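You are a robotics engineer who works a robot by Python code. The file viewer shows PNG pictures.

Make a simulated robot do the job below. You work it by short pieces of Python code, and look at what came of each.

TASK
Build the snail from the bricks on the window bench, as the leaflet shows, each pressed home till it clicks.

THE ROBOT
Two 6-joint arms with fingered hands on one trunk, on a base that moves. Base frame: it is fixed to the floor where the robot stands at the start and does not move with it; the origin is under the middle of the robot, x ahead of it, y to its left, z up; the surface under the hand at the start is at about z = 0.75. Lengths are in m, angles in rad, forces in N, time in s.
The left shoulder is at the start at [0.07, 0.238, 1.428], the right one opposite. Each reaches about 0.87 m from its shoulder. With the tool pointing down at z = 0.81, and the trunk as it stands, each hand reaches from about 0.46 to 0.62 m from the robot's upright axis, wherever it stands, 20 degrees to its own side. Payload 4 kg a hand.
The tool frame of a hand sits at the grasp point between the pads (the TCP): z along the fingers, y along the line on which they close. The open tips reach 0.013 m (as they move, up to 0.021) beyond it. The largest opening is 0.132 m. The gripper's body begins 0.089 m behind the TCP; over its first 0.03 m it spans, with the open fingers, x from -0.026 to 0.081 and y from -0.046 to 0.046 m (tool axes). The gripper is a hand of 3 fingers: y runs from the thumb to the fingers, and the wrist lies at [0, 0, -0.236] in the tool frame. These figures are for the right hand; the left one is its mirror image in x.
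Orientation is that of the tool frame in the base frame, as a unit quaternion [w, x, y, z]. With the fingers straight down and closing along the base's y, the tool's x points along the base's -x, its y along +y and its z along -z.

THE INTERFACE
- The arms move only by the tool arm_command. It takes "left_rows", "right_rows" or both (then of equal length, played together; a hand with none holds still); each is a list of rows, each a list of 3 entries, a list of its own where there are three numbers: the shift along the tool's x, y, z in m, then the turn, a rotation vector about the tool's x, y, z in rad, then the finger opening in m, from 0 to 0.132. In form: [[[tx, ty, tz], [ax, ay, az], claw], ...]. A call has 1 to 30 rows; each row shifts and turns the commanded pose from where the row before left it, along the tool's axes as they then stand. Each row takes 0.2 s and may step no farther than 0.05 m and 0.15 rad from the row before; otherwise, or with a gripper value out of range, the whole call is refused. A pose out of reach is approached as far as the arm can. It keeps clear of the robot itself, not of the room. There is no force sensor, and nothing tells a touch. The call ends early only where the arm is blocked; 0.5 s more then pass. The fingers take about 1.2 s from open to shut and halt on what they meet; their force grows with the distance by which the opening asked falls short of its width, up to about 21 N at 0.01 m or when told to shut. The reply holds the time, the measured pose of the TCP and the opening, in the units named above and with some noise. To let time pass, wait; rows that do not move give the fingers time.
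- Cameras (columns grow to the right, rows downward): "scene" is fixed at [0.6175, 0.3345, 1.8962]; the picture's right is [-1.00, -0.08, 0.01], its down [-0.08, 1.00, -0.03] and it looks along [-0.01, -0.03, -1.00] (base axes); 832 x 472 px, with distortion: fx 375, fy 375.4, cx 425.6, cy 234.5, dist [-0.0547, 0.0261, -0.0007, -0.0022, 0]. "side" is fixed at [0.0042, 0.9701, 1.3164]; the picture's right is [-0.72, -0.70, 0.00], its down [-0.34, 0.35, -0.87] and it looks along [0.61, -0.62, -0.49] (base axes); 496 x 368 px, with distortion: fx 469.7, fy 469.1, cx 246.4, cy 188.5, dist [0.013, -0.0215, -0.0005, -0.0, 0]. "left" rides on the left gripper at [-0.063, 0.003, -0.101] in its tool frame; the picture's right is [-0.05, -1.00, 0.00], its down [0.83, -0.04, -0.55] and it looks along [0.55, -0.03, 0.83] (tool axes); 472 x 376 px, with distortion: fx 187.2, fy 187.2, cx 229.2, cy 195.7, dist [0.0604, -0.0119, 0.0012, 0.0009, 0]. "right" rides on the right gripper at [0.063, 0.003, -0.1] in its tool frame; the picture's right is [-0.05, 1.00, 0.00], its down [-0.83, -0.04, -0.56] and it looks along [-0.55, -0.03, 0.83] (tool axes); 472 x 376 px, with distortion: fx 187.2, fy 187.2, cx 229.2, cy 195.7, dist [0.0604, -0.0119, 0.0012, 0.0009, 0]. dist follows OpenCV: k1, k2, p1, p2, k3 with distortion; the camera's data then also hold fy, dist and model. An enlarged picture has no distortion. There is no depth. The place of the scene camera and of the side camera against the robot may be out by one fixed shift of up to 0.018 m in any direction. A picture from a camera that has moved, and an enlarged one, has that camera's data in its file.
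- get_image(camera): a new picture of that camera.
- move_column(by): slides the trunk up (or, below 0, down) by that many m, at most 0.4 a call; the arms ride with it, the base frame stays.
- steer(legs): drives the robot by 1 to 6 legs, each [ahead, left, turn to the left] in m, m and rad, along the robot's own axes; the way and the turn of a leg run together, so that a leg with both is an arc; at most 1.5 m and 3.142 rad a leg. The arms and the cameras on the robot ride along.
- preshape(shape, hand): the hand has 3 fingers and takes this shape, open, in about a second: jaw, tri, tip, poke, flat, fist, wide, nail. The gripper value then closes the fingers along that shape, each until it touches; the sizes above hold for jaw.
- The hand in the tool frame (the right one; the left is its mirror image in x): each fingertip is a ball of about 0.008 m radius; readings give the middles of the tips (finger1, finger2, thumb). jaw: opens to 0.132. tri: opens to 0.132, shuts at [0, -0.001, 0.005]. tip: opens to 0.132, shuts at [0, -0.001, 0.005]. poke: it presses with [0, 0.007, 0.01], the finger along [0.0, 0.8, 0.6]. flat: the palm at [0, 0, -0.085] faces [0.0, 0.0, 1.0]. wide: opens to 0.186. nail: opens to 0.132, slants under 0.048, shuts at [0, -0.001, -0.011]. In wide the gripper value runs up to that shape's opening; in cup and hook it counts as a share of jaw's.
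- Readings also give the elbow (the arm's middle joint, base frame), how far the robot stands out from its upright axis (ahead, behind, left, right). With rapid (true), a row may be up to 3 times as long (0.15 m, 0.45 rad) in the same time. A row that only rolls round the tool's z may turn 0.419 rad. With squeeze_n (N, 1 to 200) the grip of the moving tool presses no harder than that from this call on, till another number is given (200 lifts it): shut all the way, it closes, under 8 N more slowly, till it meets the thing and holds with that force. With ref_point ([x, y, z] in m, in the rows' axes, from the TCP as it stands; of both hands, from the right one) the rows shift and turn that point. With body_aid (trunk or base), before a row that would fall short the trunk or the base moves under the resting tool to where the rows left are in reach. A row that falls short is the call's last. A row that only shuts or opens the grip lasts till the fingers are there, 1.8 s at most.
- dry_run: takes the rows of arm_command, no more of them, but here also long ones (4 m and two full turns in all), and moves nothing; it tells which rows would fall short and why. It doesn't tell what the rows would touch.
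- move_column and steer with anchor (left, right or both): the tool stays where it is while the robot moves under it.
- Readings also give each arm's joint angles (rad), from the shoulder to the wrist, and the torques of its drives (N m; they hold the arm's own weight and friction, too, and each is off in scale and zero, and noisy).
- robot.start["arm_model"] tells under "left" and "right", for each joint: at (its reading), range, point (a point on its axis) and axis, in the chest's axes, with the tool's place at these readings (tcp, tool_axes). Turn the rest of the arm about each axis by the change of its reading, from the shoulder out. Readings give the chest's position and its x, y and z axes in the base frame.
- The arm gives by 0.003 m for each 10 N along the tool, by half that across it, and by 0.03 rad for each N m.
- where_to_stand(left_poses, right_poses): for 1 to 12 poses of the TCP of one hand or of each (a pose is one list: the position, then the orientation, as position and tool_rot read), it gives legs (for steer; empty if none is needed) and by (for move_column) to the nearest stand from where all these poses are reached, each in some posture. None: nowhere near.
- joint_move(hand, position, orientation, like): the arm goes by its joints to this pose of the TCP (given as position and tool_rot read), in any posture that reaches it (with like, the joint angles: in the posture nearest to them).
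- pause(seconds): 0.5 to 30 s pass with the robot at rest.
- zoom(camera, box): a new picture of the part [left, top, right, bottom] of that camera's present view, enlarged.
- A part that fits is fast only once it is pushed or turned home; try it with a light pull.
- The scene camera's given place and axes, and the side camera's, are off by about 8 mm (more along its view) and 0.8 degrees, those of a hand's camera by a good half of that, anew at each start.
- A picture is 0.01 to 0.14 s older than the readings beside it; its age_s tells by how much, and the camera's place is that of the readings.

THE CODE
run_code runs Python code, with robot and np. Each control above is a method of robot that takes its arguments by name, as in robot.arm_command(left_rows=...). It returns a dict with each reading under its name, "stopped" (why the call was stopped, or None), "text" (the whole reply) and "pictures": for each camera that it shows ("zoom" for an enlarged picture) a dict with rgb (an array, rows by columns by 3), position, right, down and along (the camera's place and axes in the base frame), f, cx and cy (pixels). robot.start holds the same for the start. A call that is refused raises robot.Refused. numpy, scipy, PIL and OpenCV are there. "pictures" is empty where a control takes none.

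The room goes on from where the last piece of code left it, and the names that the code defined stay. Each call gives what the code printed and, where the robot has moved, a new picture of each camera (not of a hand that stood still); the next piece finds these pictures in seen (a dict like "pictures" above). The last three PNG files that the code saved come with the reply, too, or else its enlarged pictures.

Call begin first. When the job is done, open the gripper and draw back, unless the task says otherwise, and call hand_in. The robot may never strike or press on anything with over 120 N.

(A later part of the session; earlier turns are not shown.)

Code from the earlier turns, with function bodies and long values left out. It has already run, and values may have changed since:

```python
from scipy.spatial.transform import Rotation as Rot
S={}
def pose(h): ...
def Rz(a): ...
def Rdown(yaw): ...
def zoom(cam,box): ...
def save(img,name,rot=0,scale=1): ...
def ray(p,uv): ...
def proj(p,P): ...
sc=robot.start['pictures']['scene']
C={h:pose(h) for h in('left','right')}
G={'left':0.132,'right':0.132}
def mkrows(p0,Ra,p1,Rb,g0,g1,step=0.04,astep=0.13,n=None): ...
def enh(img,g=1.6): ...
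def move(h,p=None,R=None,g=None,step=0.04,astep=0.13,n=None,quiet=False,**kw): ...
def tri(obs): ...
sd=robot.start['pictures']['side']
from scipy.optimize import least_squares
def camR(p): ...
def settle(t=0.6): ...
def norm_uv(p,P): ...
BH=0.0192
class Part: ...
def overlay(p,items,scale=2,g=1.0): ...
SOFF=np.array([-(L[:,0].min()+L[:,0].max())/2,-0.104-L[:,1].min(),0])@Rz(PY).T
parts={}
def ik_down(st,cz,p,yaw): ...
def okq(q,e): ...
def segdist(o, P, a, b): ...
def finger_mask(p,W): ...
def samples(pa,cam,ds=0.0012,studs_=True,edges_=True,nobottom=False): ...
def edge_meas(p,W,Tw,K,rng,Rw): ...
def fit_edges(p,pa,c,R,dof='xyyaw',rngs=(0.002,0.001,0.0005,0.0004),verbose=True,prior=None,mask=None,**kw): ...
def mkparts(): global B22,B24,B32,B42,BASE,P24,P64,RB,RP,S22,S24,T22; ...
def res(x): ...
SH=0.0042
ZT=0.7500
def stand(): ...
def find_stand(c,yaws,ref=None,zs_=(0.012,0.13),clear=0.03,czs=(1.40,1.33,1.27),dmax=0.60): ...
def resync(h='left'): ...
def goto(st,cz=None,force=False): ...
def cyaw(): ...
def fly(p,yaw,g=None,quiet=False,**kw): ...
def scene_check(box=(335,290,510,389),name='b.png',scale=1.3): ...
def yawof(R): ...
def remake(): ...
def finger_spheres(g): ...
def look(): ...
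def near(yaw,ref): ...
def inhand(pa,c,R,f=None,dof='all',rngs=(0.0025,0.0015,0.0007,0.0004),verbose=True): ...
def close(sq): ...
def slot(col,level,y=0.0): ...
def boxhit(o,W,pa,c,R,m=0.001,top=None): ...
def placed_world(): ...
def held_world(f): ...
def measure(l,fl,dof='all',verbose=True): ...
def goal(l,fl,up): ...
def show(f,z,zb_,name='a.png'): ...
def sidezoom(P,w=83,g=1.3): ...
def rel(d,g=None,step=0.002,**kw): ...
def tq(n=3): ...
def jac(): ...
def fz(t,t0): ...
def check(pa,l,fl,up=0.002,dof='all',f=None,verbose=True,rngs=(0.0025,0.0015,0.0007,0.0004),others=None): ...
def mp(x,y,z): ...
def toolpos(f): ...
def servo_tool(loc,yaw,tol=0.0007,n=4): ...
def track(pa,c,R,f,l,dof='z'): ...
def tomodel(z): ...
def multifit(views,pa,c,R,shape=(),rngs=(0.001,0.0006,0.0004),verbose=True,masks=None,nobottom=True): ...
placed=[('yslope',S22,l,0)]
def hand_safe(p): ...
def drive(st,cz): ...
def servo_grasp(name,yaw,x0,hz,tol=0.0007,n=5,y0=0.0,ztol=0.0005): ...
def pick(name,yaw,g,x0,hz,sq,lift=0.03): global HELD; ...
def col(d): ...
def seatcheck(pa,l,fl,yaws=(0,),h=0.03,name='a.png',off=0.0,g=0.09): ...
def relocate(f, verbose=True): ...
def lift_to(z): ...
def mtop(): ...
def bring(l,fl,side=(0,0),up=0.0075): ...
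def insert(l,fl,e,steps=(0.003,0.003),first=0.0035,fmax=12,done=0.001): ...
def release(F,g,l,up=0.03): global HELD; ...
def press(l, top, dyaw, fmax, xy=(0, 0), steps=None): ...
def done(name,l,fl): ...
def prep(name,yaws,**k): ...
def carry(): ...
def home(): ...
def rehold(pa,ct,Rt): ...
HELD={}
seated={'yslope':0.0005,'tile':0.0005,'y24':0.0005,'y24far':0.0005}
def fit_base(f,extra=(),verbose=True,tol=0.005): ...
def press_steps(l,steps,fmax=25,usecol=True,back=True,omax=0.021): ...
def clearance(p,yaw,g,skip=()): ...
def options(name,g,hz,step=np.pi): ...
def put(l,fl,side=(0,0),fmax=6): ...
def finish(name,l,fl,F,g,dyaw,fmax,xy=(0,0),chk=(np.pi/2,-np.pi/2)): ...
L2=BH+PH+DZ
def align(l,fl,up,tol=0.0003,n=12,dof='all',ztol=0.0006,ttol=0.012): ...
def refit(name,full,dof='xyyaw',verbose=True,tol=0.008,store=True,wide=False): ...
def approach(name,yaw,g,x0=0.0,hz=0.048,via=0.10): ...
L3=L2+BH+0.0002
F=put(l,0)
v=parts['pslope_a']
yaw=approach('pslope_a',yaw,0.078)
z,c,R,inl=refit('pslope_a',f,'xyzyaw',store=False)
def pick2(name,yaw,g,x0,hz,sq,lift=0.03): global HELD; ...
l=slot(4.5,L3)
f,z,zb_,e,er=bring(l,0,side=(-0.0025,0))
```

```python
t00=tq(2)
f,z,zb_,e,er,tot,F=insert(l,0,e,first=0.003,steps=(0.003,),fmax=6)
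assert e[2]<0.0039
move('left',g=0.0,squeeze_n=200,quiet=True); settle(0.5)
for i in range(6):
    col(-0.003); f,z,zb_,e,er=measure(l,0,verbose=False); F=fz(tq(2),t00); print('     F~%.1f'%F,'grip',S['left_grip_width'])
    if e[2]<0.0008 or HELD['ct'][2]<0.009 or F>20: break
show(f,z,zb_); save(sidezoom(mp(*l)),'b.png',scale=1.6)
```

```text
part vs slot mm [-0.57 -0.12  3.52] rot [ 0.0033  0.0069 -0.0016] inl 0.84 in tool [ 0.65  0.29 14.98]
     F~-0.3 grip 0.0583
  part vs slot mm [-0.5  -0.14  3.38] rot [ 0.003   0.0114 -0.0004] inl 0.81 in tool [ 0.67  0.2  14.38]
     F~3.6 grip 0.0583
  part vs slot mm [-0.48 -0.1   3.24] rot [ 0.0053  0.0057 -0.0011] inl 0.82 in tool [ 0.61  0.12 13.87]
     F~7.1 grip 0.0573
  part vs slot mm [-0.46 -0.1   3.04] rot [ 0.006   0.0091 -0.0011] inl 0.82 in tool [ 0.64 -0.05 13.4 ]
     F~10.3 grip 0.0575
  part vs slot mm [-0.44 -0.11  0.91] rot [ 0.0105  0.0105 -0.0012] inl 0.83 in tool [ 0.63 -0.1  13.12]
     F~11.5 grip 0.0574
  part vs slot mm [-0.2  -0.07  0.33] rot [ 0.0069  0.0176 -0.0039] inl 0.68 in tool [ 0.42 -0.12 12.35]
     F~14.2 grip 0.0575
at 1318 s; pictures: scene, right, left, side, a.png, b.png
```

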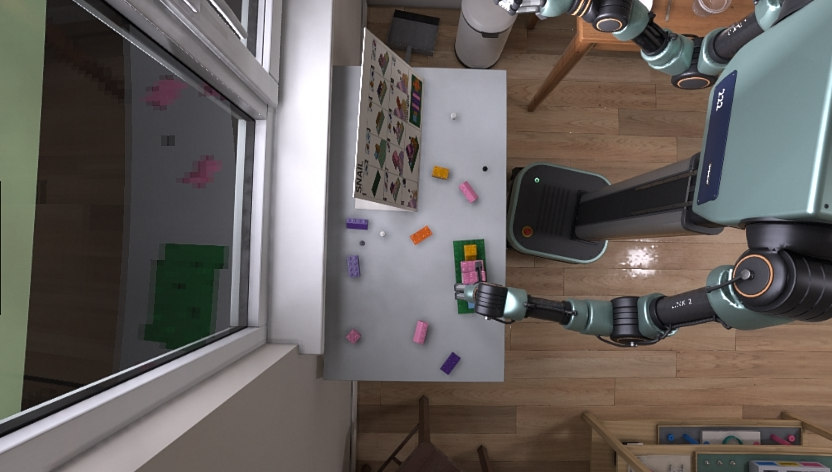

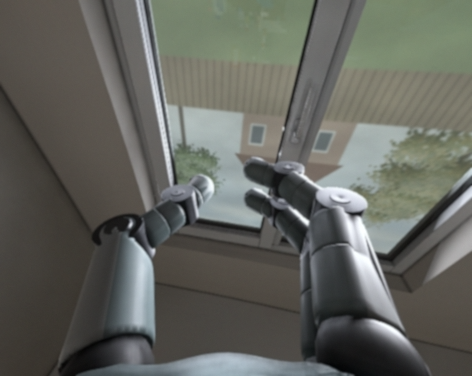

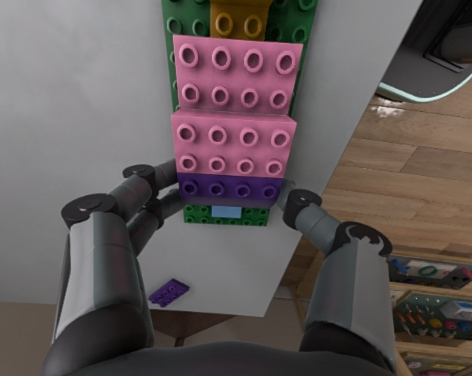

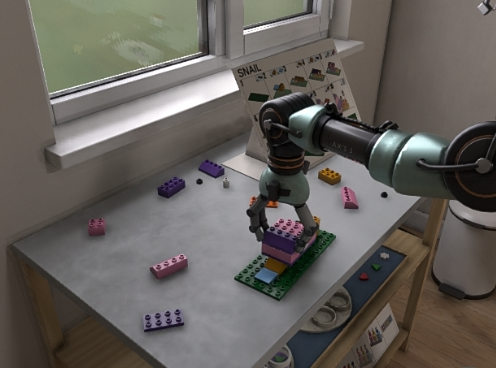

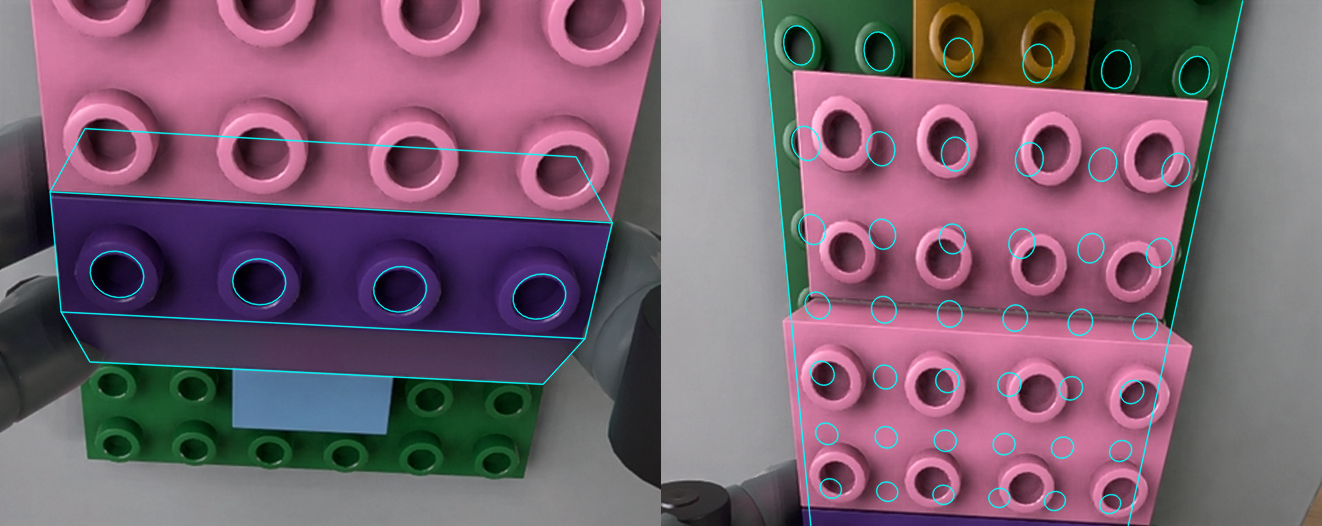

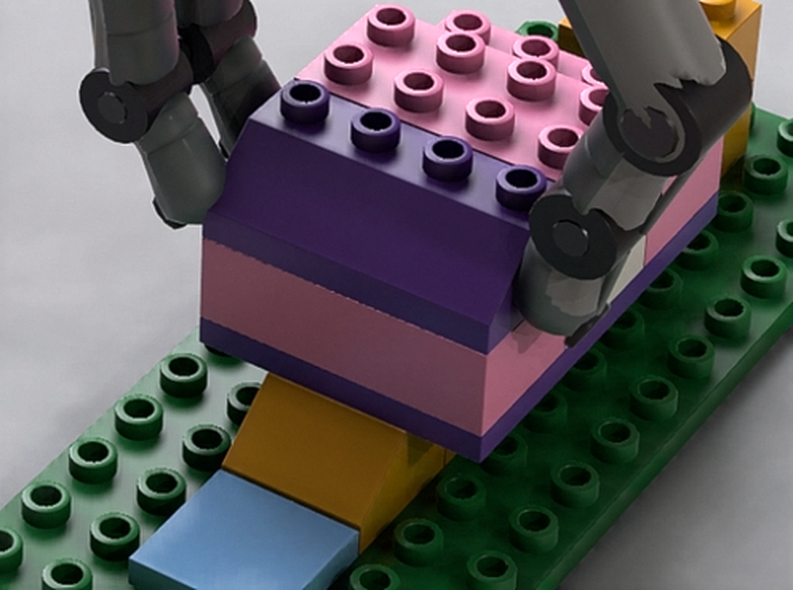

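```python
def finish_slope(name,l,fl,F):
    pa=parts[name]['pa']
    release(F,0.078,l); done(name,l,fl)
    sx=0.0072*(1 if fl==0 else -1)
    press(l,pa.h+SH+0.001,np.pi/2 if fl==0 else -np.pi/2,20,xy=(sx,0),steps=[0.010,0.005]+[0.004]*8)
    mv=seatcheck(pa,l,fl,(np.pi/2,-np.pi/2),h=0.042,off=0.015)
    lift_to(ZT+mtop()+0.06); save(sidezoom(mp(0.0,0,0.045),w=110),'b.png',scale=1.6)
finish_slope('pslope_a',l,0,F)
```

```text
press from [ 8.4  0.3 41.5]
  down 10 tool [ 7.9  0.3 35.8] F~5.6 tipz [2.6, 4.1, 1.7] 
  down 15 tool [ 8.2  0.4 35.3] F~12.3 tipz [2.5, 3.4, 0.8] 
  down 19 tool [ 8.2  0.5 35.1] F~16.1 tipz [2.5, 3.4, 0.8] 
  down 23 tool [ 8.2  0.5 34.9] F~21.0 tipz [2.5, 3.4, 0.8] 
  seat: offset mm [ 0.  -0.   0.1] rot [0.0157 0.0025 0.0001] inl 0.81
  seat: offset mm [ 0.   -0.    0.08] rot [-0.0075  0.0029  0.    ] inl 0.63
  multi [ 0.02 -0.32  0.52] [-0.0077  0.0019  0.0004] 0.094
at 1354 s; pictures: scene, right, left, side, a.png, b.png
```

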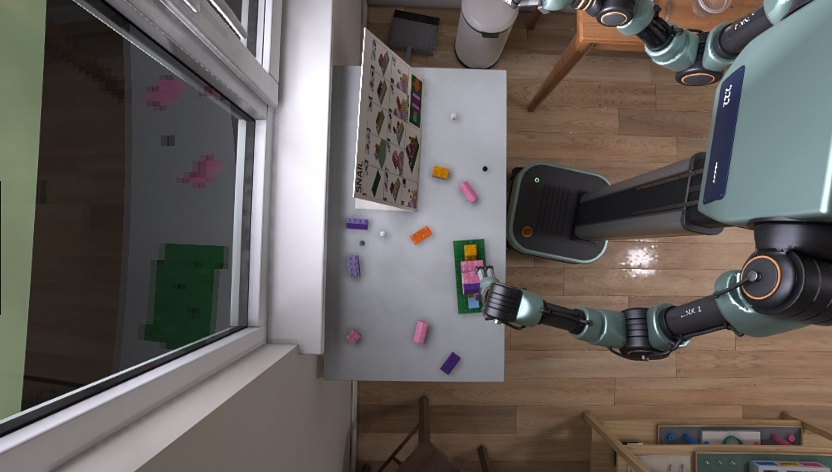

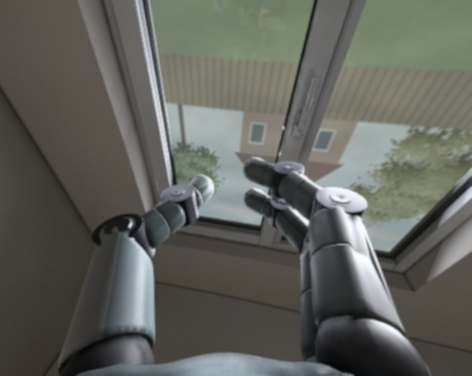

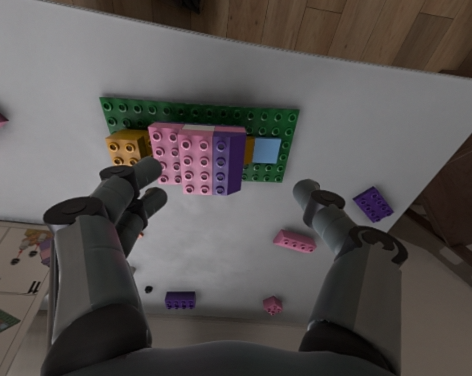

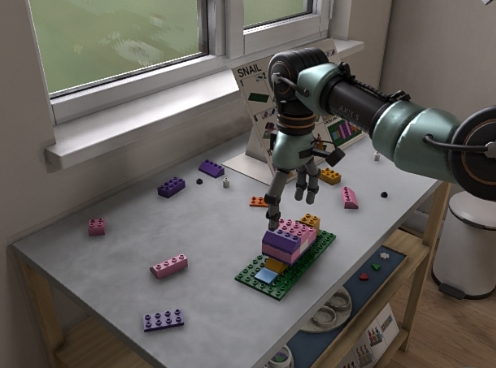

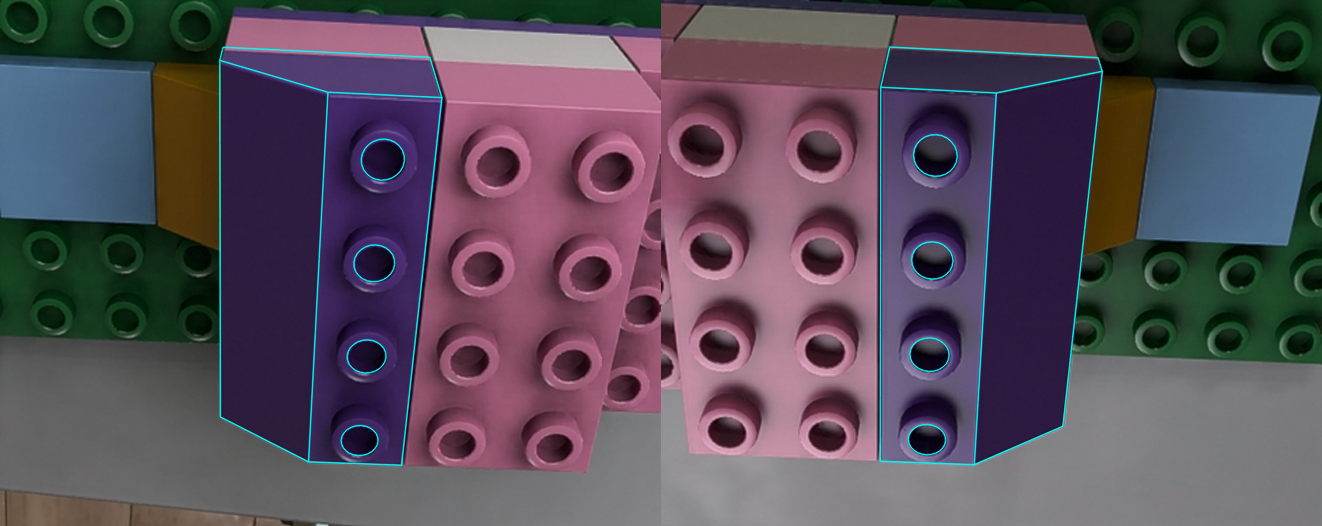

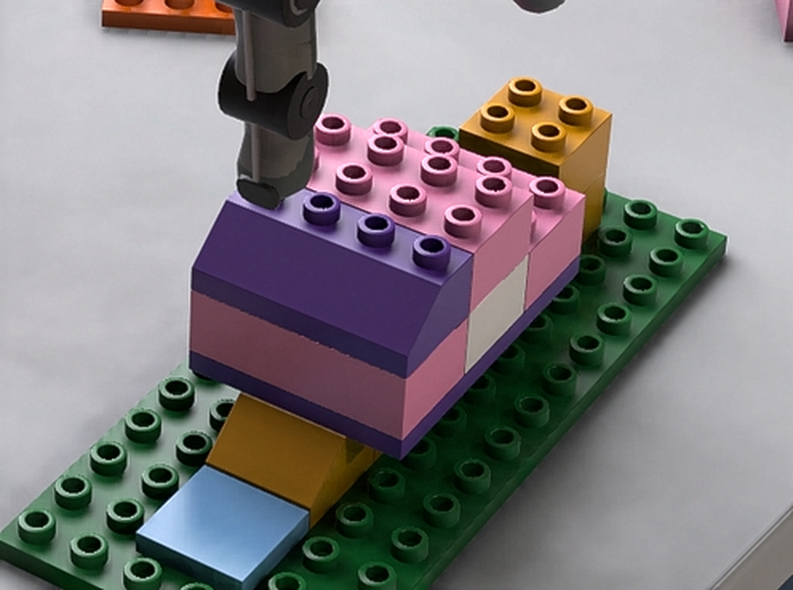

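```python
seated['pslope_a']=0.0002
v=parts['pslope_b']; print(v['c'],v['yaw'])
o=find_stand(v['c']+[0,0.005,0],[v['yaw']+np.pi,v['yaw']-np.pi],ref=(0.04,0.4,-1.0),zs_=(0.012,0.08),clear=0.025); print(o)
drive(tuple(o[0]),1.32)
sv=[]
for p,yw in(([0.66,0.36,0.86],-0.5),([0.68,0.46,0.83],-0.9),([0.70,0.40,0.82],-0.1)):
    fly(p,yw,g=0.10,quiet=True); sv.append(look())
for f_,n in zip(sv,'abc'): save(enh(f_['rgb'],1.3),n+'.png',scale=2)
```

```text
[0.8174 0.2624 0.7502] -1.569413980699856
(array([ 0.06,  0.4 , -1.3 ]), 1.27, np.float64(-4.7110066342896495), array([-0.0245,  1.0415,  0.    ,  0.9443,  1.1418, -1.2525, -2.4027]))
stand (0.0525, 0.4031, -1.287) chest z 1.3214 hand [0.4989 0.0707 0.9001] clear 0.044
!! None ["left hand out of reach, approached as far as the arm can: row 9 (row 9: the arm can't take that pose from this posture; short by 0.014 m and 0.087 rad)"]
Traceback (most recent call last):
  File "code90", line 8, in <module>
    fly(p,yw,g=0.10,quiet=True); sv.append(look())
    ~~~^^^^^^^^^^^^^^^^^^^^^^^^
  File "code28", line 54, in fly
    assert not r['bad'],'move fell short'
           ^^^^^^^^^^^^
AssertionError: move fell short
at 1367 s; pictures: scene, right, left, side
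```

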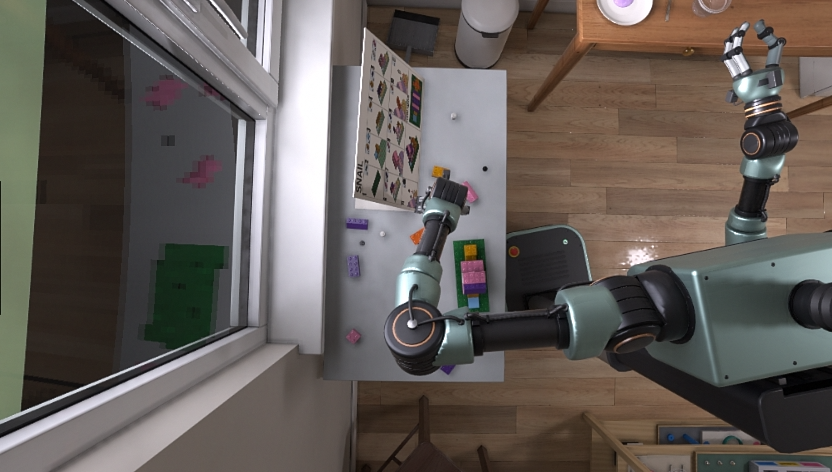

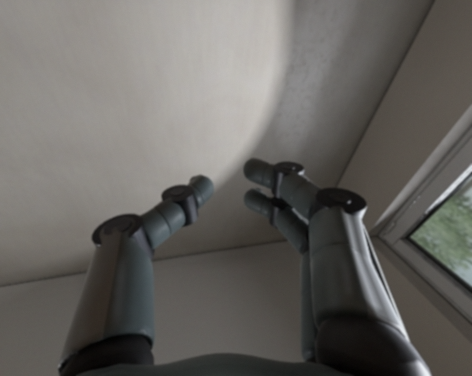

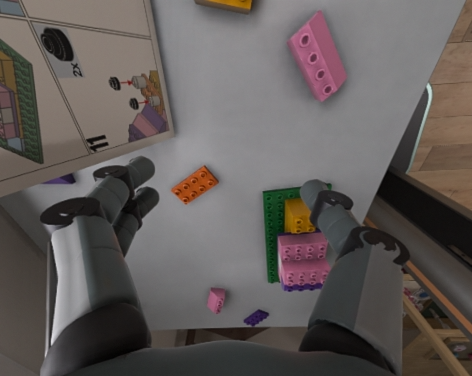

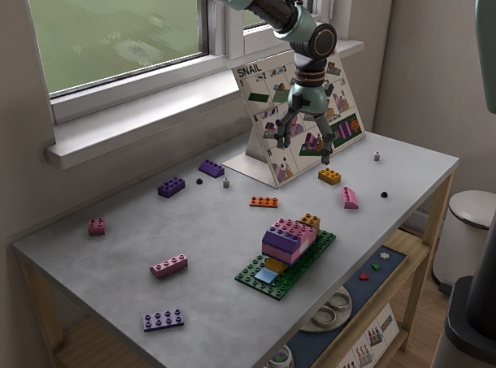

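```python
print(S['left_joint angles'],pose('left')[0],cyaw(),S['left_elbow'])
st=stand()
for cz in(1.32,1.40):
  for p in([0.585,0.225,0.88],[0.62,0.26,0.84],[0.66,0.30,0.84],[0.66,0.36,0.83],[0.70,0.32,0.83],[0.72,0.40,0.82],[0.76,0.30,0.81],[0.817,0.265,0.80],[0.817,0.265,0.765]):
    q,e=ik_down(st,cz,p,-1.57); print(cz,p,np.round(q,2),round(e,4))
```

```text
[-0.648, 1.543, 0.0, 2.016, 1.23, -1.009, 1.799] [0.5778 0.2129 0.8796] -1.5934221958350208 [0.615, 0.474, 1.2968]
1.32 [0.585, 0.225, 0.88] [-0.68  1.57  0.    1.98  1.26 -0.97  1.8 ] 0.0059
1.32 [0.62, 0.26, 0.84] [-0.82  1.57  0.    1.84  1.3  -0.8   1.66] 0.0067
1.32 [0.66, 0.3, 0.84] [-0.86  1.57  0.    1.68  1.46 -0.76  1.44] 0.0267
1.32 [0.66, 0.36, 0.83] [-1.02  1.57  0.    1.61  1.53 -0.63  1.34] 0.0497
1.32 [0.7, 0.32, 0.83] [-0.91  1.57  0.    1.52  1.64 -0.7   1.2 ] 0.0217
1.32 [0.72, 0.4, 0.82] [-1.11  1.57  0.    1.34  2.02 -0.57  0.78] 0.0391
1.32 [0.76, 0.3, 0.81] [-1.33  1.93  0.    1.27  2.58 -0.45  0.6 ] 0.0
1.32 [0.817, 0.265, 0.8] [ 0.13  0.96  0.    0.82  1.02 -1.27  0.66] 0.0
1.32 [0.817, 0.265, 0.765] [ 0.26  0.88  0.    0.61  0.92 -1.21  0.55] 0.0
1.4 [0.585, 0.225, 0.88] [-0.41  0.94  0.    1.8   0.88 -1.31  1.48] 0.0
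1.4 [0.62, 0.26, 0.84] [-0.45  0.95  0.    1.63  0.92 -1.16  1.34] 0.0
1.4 [0.66, 0.3, 0.84] [-1.47  2.05  0.    1.55  2.23 -0.12  1.11] 0.0
1.4 [0.66, 0.36, 0.83] [-0.84  1.23  0.    1.56  1.25 -0.73  1.27] 0.0
1.4 [0.7, 0.32, 0.83] [-1.58  2.07  0.    1.38  3.18 -0.19  0.18] 0.0
1.4 [0.72, 0.4, 0.82] [-0.76  1.17  0.    1.29  1.45 -0.75  0.9 ] 0.0
1.4 [0.76, 0.3, 0.81] [-0.13  0.91  0.    0.97  1.07 -1.1   0.76] 0.0
1.4 [0.817, 0.265, 0.8] [ 0.51  0.79  0.    0.19  0.8  -1.02  0.35] 0.0083
1.4 [0.817, 0.265, 0.765] [ 0.47  0.75  0.    0.19  0.82 -0.94  0.35] 0.0257
at 1367 s; pictures: none, as the robot has not moved
```

```python
col(0.08); look()
def fly_ok(p,yaw):
    y0=cyaw(); p0,Ra=C['left']; rows=mkrows(p0,Ra,np.array(p,float),Rdown(yaw),G['left'],G['left'])
    r=robot.dry_run(left_rows=rows[:30]); return r['text']
fly([0.58,0.25,0.86],-1.59,g=0.06,quiet=True); print(S['left_joint angles'])
print(fly_ok([0.66,0.34,0.835],-0.7))
sv=[]
for p,yw in(([0.66,0.34,0.835],-0.7),([0.70,0.42,0.81],-1.0),([0.72,0.34,0.81],-0.1)):
    fly(p,yw,g=0.10,quiet=True); sv.append(look()); print(S['left_joint angles'])
for f_,n in zip(sv,'abc'): save(enh(f_['rgb'],1.3),n+'.png',scale=2)
```

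```text
[-0.536, 0.995, 0.0, 1.836, 0.887, -1.19, 1.51]
every row is in reach
left fingertips at the last pose, as now bent (base frame): [[0.693, 0.361, 0.83], [0.675, 0.377, 0.83], [0.635, 0.311, 0.831]]
[-0.822, 1.253, 0.0, 1.59, 1.239, -0.75, 2.183]
[-0.902, 1.211, 0.0, 1.372, 1.459, -0.62, 1.548]
[-0.482, 1.03, 0.0, 1.248, 1.211, -0.948, 2.416]
at 1377 s; pictures: scene, right, left, side, a.png, b.png, c.png
```

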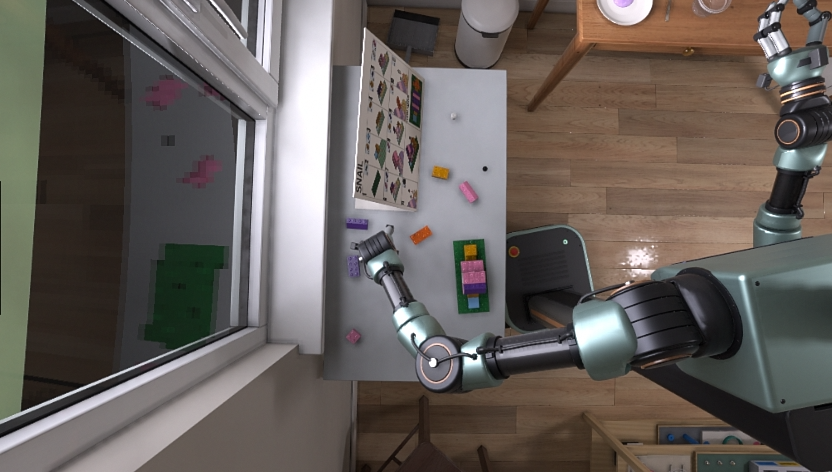

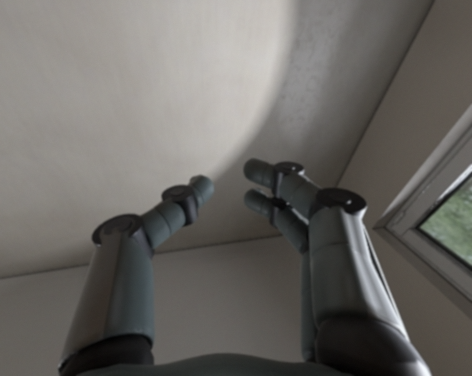

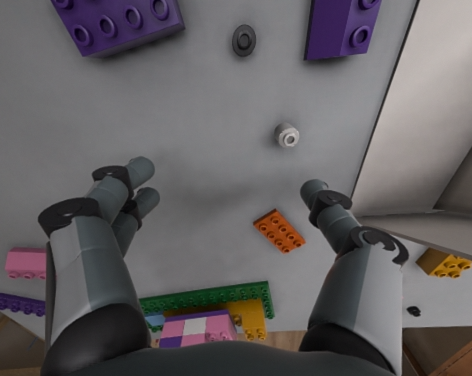

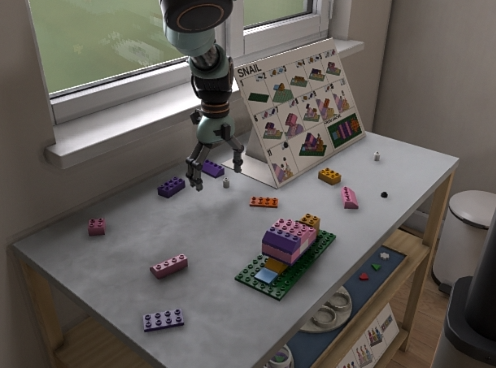

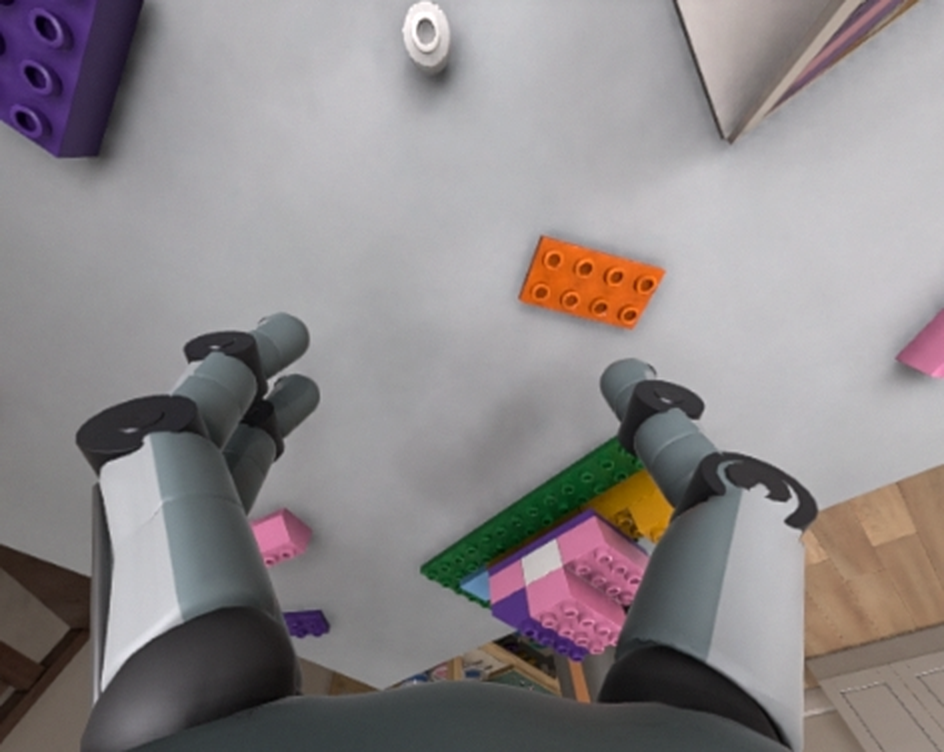

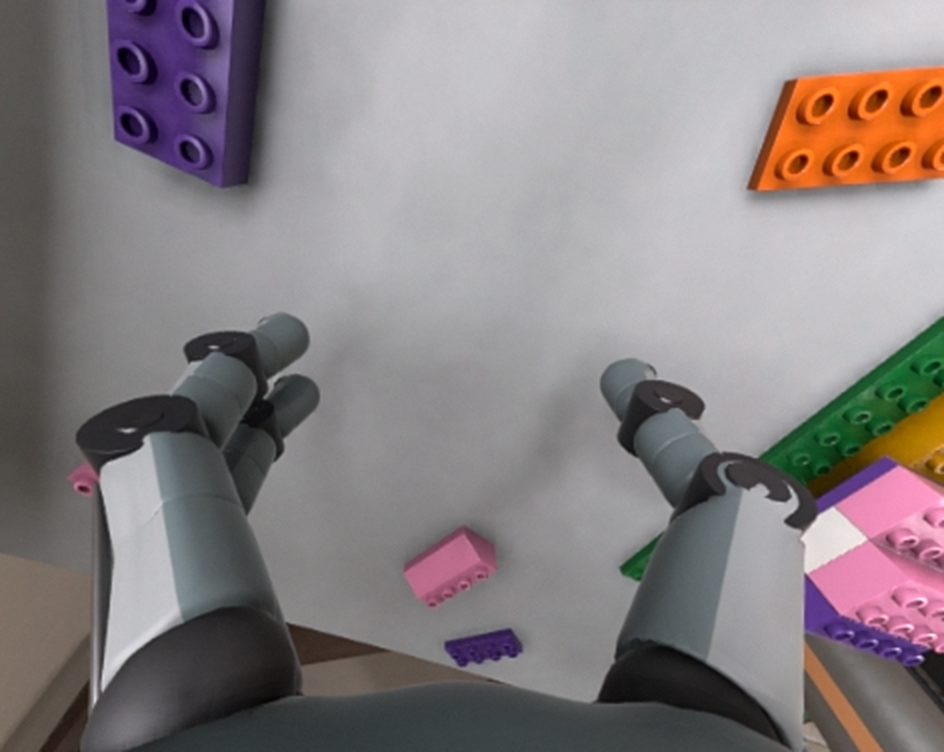

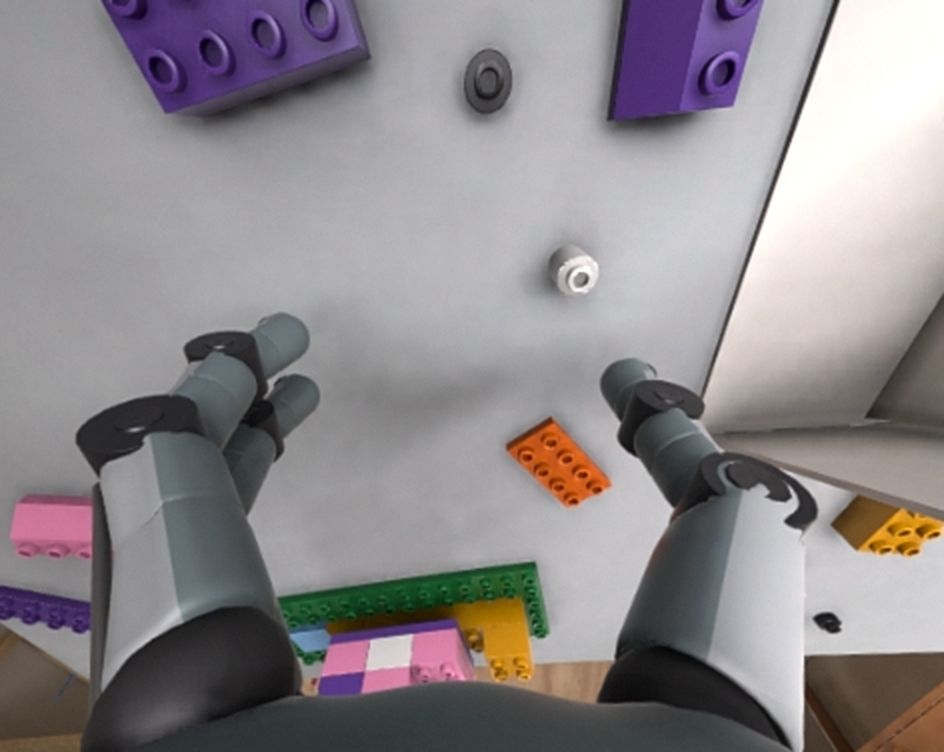

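```python
fly([0.66,0.37,0.83],-0.3,g=0.07,quiet=True)
sv=[]
for p,yw in(([0.66,0.35,0.85],-3.5),([0.70,0.42,0.80],-3.9),([0.70,0.33,0.80],-3.2)):
    fly(p,yw,g=0.10,quiet=True); sv.append(look()); print(S['left_joint angles'])
for f_,n in zip(sv,'abc'): save(enh(f_['rgb'],1.2),n+'.png',scale=2)
```

```text
[-1.077, 1.52, 0.0, 1.634, 1.415, -0.501, -0.518]
[-0.836, 1.147, 0.0, 1.333, 1.414, -0.656, -1.391]
[-0.475, 0.986, 0.0, 1.295, 1.133, -0.963, -0.618]
at 1389 s; pictures: scene, left, side, a.png, b.png, c.png
```

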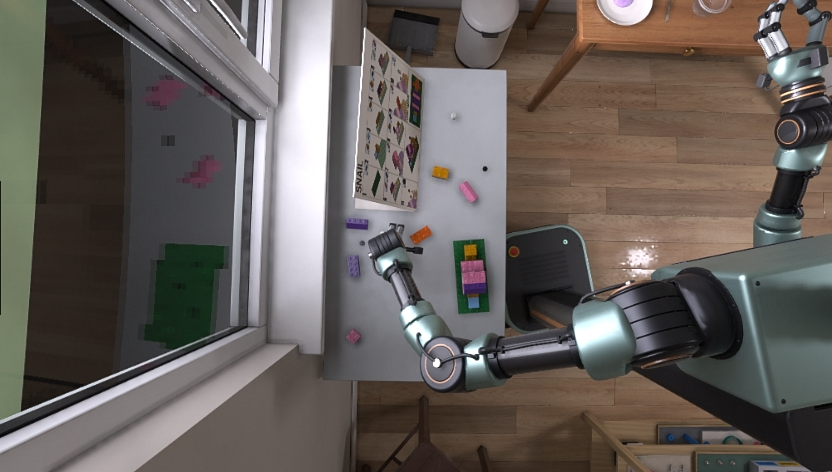

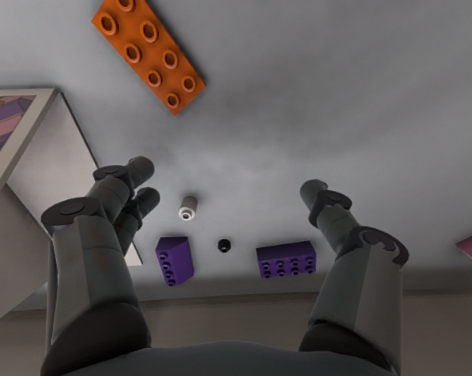

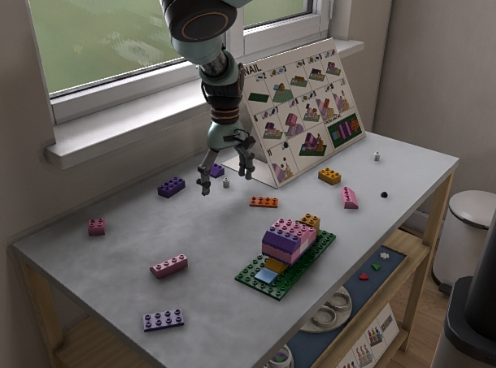

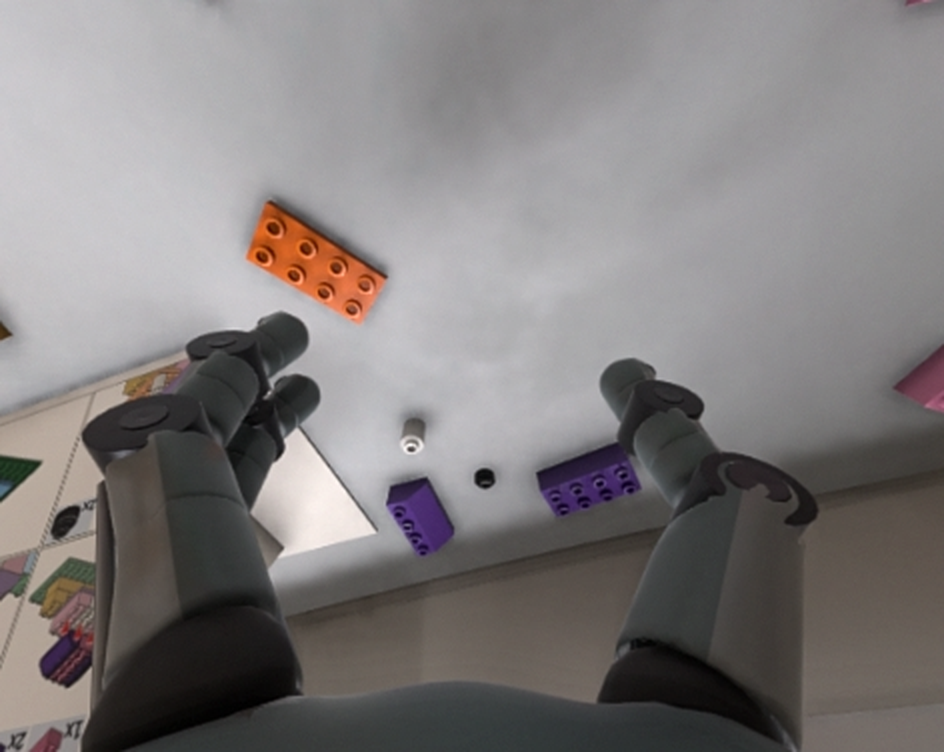

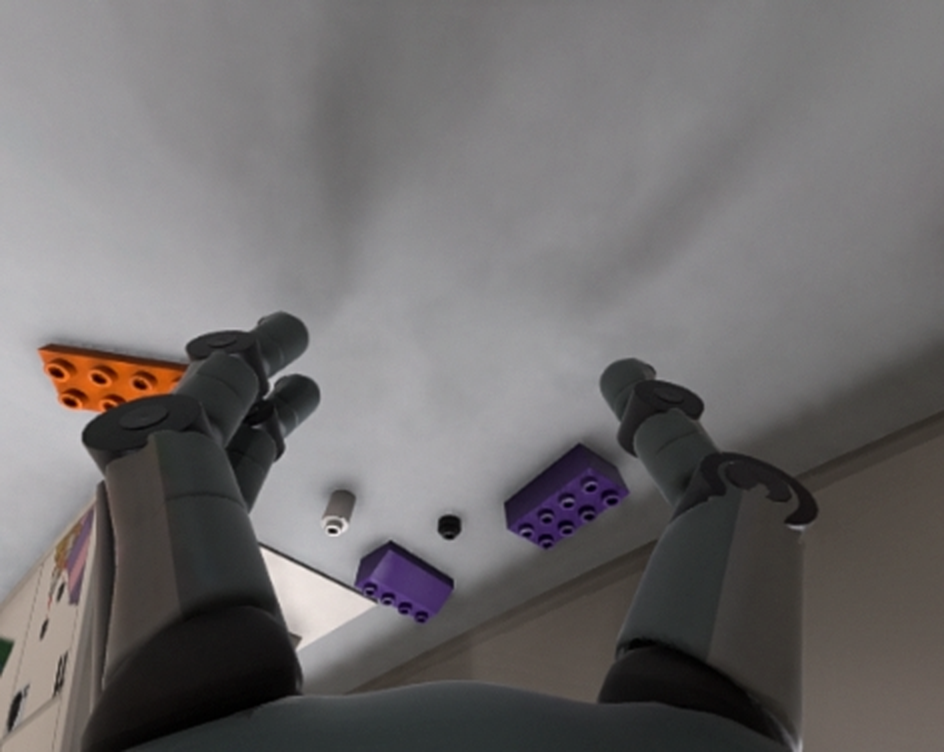

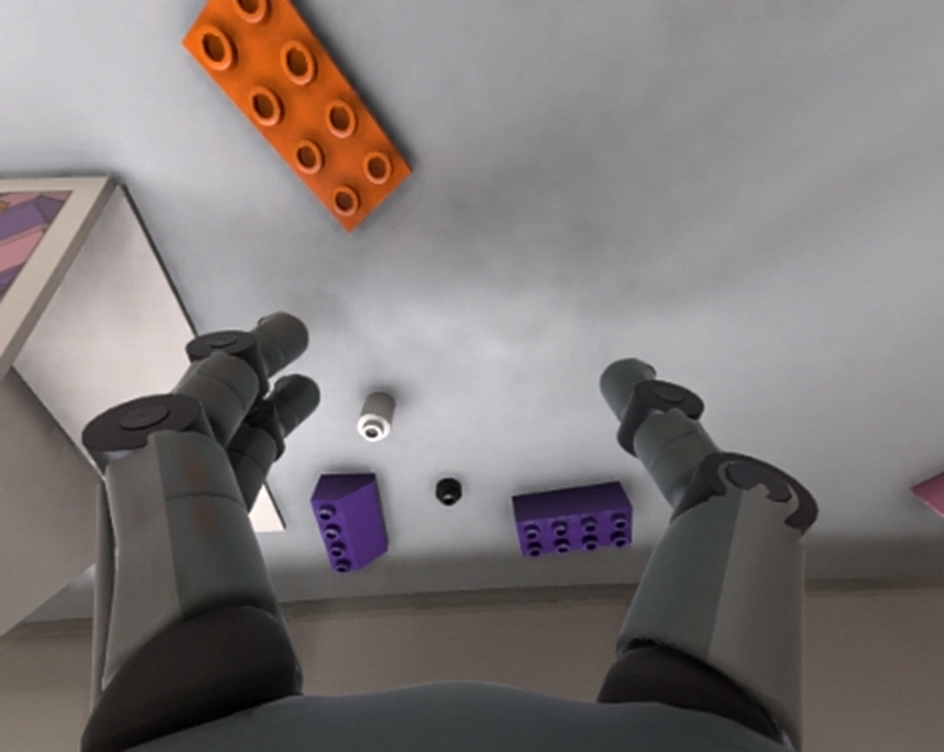

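```python
f=sv[2]
for n in('pslope_b','wr_a','br_a','spare_p24','orange'): refit(n,f,wide=True)
def fixedcal(cam,base,names,seed):
    obs=[]
    for n in names:
        if n in parts: pa,c,R=parts[n]['pa'],parts[n]['c'],Rz(parts[n]['yaw'])
        else: pa,c,R=[w for w,pl in zip(placed_world(),placed) if pl[0]==n][0]
        uv=proj(base,c+seed)[0]; w=139 if cam=='scene' else 83; h=w*base['rgb'].shape[0]/base['rgb'].shape[1]
        z=zoom(cam,[uv[0]-w/2,uv[1]-h/2,uv[0]+w/2,uv[1]+h/2]); best=None
        for a in(-0.008,0,0.008):
            for b in(-0.008,0,0.008):
                try: c2,R2,inl=fit_edges(z,pa,c+seed+[a,b,0],R,'xy',rngs=(0.005,0.003,0.0015,0.001),verbose=False)
                except Exception: continue
                if best is None or inl>best[1]: best=(c2,inl)
        print(' ',cam,n,np.round((best[0]-c)*1000,1),'%.2f'%best[1])
        if best[1]>0.35: obs.append((c+[0,0,pa.h],norm_uv(z,best[0]+[0,0,pa.h])[0]))
    W=np.array([o[0] for o in obs]);N=np.array([o[1] for o in obs]); Rc=camR(base)
    def res(x):
        X=(W-base['position']-x[:3])@(Rc@Rot.from_rotvec(x[3:]).as_matrix())
        return np.r_[((X[:,:2]/X[:,2:]-N)*X[:,2:]).ravel()/0.0007,x[:3]/0.015,x[3:]/0.014]
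    s=least_squares(res,np.zeros(6),loss='soft_l1'); print(cam,s.x,np.round(s.fun[:-6]*0.7,1)); return s.x
names=['spare_p24','orange','kslope_a','p24','y23','kslope_b','pink_b','y22','tile']
xs_=fixedcal('scene',sc,names,-SOFF); xd_=fixedcal('side',sd,names,np.array([0.0,-0.0,0]))
def fx(p,x):
    q=dict(p); q['position']=p['position']+x[:3]; q['right'],q['down'],q['along']=(camR(p)@Rot.from_rotvec(x[3:]).as_matrix()).T; return q
z1=zoom('side',[30,120,113,182]); z2=zoom('scene',[270,310,409,389]); z3=zoom('scene',[300,170,439,249])
save(z1['rgb'],'a.png',scale=1.5); save(z2['rgb'],'b.png'); save(z3['rgb'],'c.png')
```

```text
pslope_b inl 0.85 [0.823  0.2683 0.75  ] yaw -1.5502 shift mm [ 5.6  5.9 -0.2] dyaw 0.019
  wr_a inl 0.56 [0.7428 0.2912 0.75  ] yaw 0.0000 shift mm [ 4.3  4.4 -0.2] dyaw 0.000
  br_a inl 0.36 [0.8031 0.3237 0.75  ] yaw 0.0000 shift mm [ 4.4  5.1 -0.2] dyaw 0.000
  spare_p24 inl 0.87 [0.8207 0.3977 0.7492] yaw 0.2110 shift mm [ 3.5  7.4 -0.8] dyaw 0.041
  orange inl 0.73 [0.6256 0.2826 0.7486] yaw 2.2380 shift mm [ 2.9  1.5 -1.6] dyaw 0.016
  scene spare_p24 [-3.2 11.8  0. ] 0.24
  scene orange [-3.3 17.   0. ] 0.34
  scene kslope_a [-8.5 27.   0. ] 0.14
  scene p24 [ 6.1 19.7  0. ] 0.12
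  scene y23 [-6.7 16.8  0. ] 0.32
  scene kslope_b [-0.1 18.2  0. ] 0.45
  scene pink_b [-1.  17.7  0. ] 0.28
  scene y22 [-2.3 18.4  0. ] 0.48
  scene tile [ 0.6 18.8  0. ] 0.41
scene [ 0.0046 -0.0125 -0.0023  0.0046  0.0045 -0.0025] [ 0.3  0.1 -2.1 -0.2  0.4  0.1]
  side spare_p24 [ 2.8 -8.8  0. ] 0.55
  side orange [-2.1 -5.7  0. ] 0.49
  side kslope_a [-4.8 -0.3  0. ] 0.68
  side p24 [-6.8  1.6  0. ] 0.74
  side y23 [ -2.1 -11.4   0. ] 0.53
  side kslope_b [-0.7 -6.4  0. ] 0.65
  side pink_b [-7.4 -0.6  0. ] 0.43
  side y22 [-6.6 -2.1  0. ] 0.58
  side tile [-6.4 -0.7  0. ] 0.77
side [ 0.0135 -0.0096  0.0097 -0.0173 -0.0027 -0.0041] [-0.8  0.3  0.6 -0.4  0.4 -0.1  0.3 -0.1 -0.4 -0.1  3.7  1.1 -0.4 -0.3 -0.2 -0.5 -0.4  0.6]
at 1389 s; pictures: a.png, b.png, c.png
```

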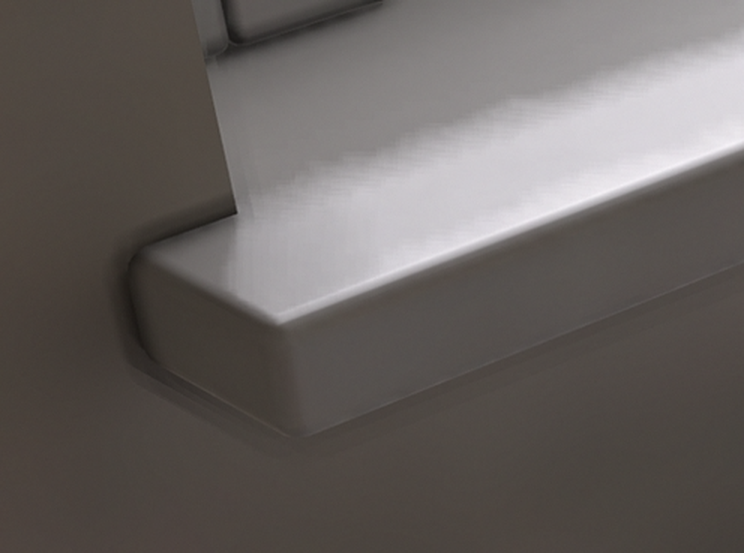

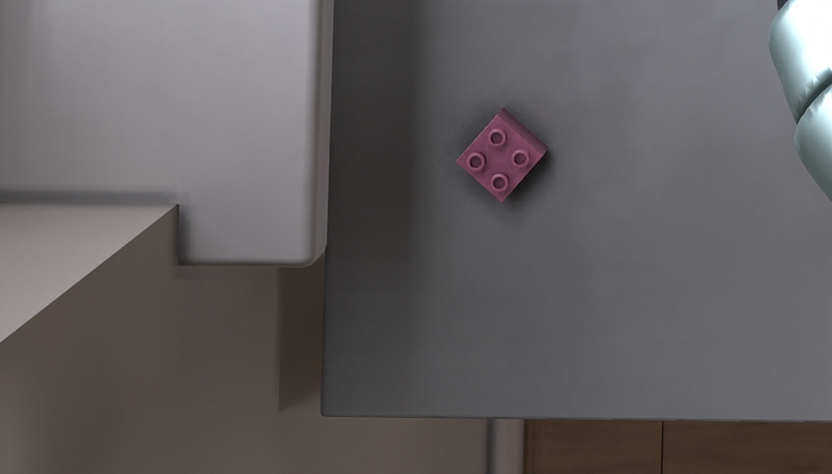

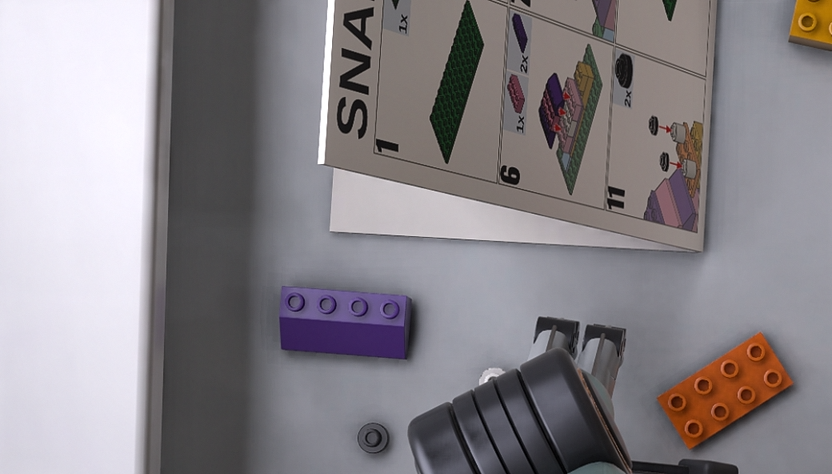

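```python
import inspect
p=look()
print(stand())
```

```text
(0.0525, 0.4031, -1.287)
at 1389 s; pictures: scene, side
```

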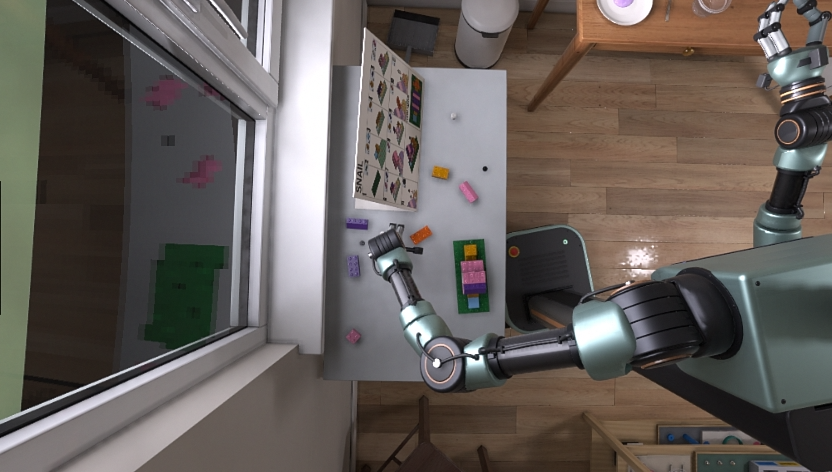

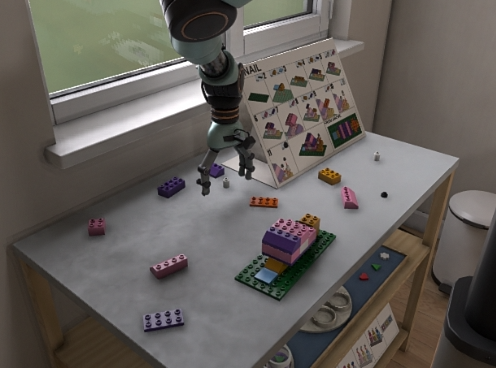

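```python
print(z1['rgb'].shape,z2['rgb'].shape,z3['rgb'].shape)
print(tri([(fx(z1,xd_),np.array([280,320])/1.5),(fx(z2,xs_),np.array([312,264.]))]))
print(tri([(fx(z1,xd_),np.array([305,437])/1.5),(fx(z2,xs_),np.array([326,247.]))]))
```

```text
(369, 496, 3) (474, 832, 3) (474, 832, 3)
[0.8567 0.6211 0.9097]
[0.8578 0.6214 0.8803]
at 1389 s; pictures: none, as the robot has not moved
```

```python
def onz(p,uv,z):
    d=ray(p,uv)[0]; return p['position']+d*(z-p['position'][2])/d[2]
q=fx(z3,xs_)
for uv,z in (((150,100),0.91),((150,300),0.91),((150,450),0.91),((167,300),0.88),((704,250),0.76),((295,302),0.772),((391,310),0.772),((319,163),1.03)):
    print(uv,z,onz(q,uv,z))
save(enh(z3['rgb'],1.3),'a.png')
f=look(); save(enh(f['rgb'],1.2),'b.png',scale=1.6)
print({k:(np.round(v['c'],4),round(v['yaw'],3)) for k,v in parts.items()})
```

```text
(150, 100) 0.91 [0.8852 0.1804 0.91  ]
(150, 300) 0.91 [0.877  0.2684 0.91  ]
(150, 450) 0.91 [0.871 0.334 0.91 ]
(167, 300) 0.88 [0.8772 0.2661 0.88  ]
(704, 250) 0.76 [0.6384 0.2115 0.76  ]
(295, 302) 0.772 [0.8405 0.2559 0.772 ]
(391, 310) 0.772 [0.7923 0.2559 0.772 ]
(319, 163) 1.03 [0.7859 0.2166 1.03  ]
{'kslope_a': (array([0.5986, 0.5745, 0.75  ]), np.float64(2.993)), 'p24': (array([0.4983, 0.6622, 0.75  ]), np.float64(-0.547)), 'pslope_b': (array([0.823 , 0.2683, 0.75  ]), np.float64(-1.55)), 'orange': (array([0.6256, 0.2826, 0.75  ]), np.float64(2.238)), 'y23': (array([0.5854, 0.0883, 0.75  ]), np.float64(-0.11)), 'kslope_b': (array([0.488 , 0.1376, 0.7502]), np.float64(0.717)), 'wr_a': (array([0.7386, 0.2868, 0.7502]), 0.0), 'br_a': (array([0.7987, 0.3186, 0.7502]), 0.0), 'wr_b': (array([ 0.5605, -0.0953,  0.75  ]), np.float64(0.0)), 'br_b': (array([0.447 , 0.0584, 0.75  ]), 0.0), 'spare_k22': (array([0.8002, 0.6002, 0.75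  ]), np.float64(0.926)), 'spare_p24': (array([0.8207, 0.3977, 0.75  ]), np.float64(0.211))}
at 1390 s; pictures: scene, side, a.png, b.png
```

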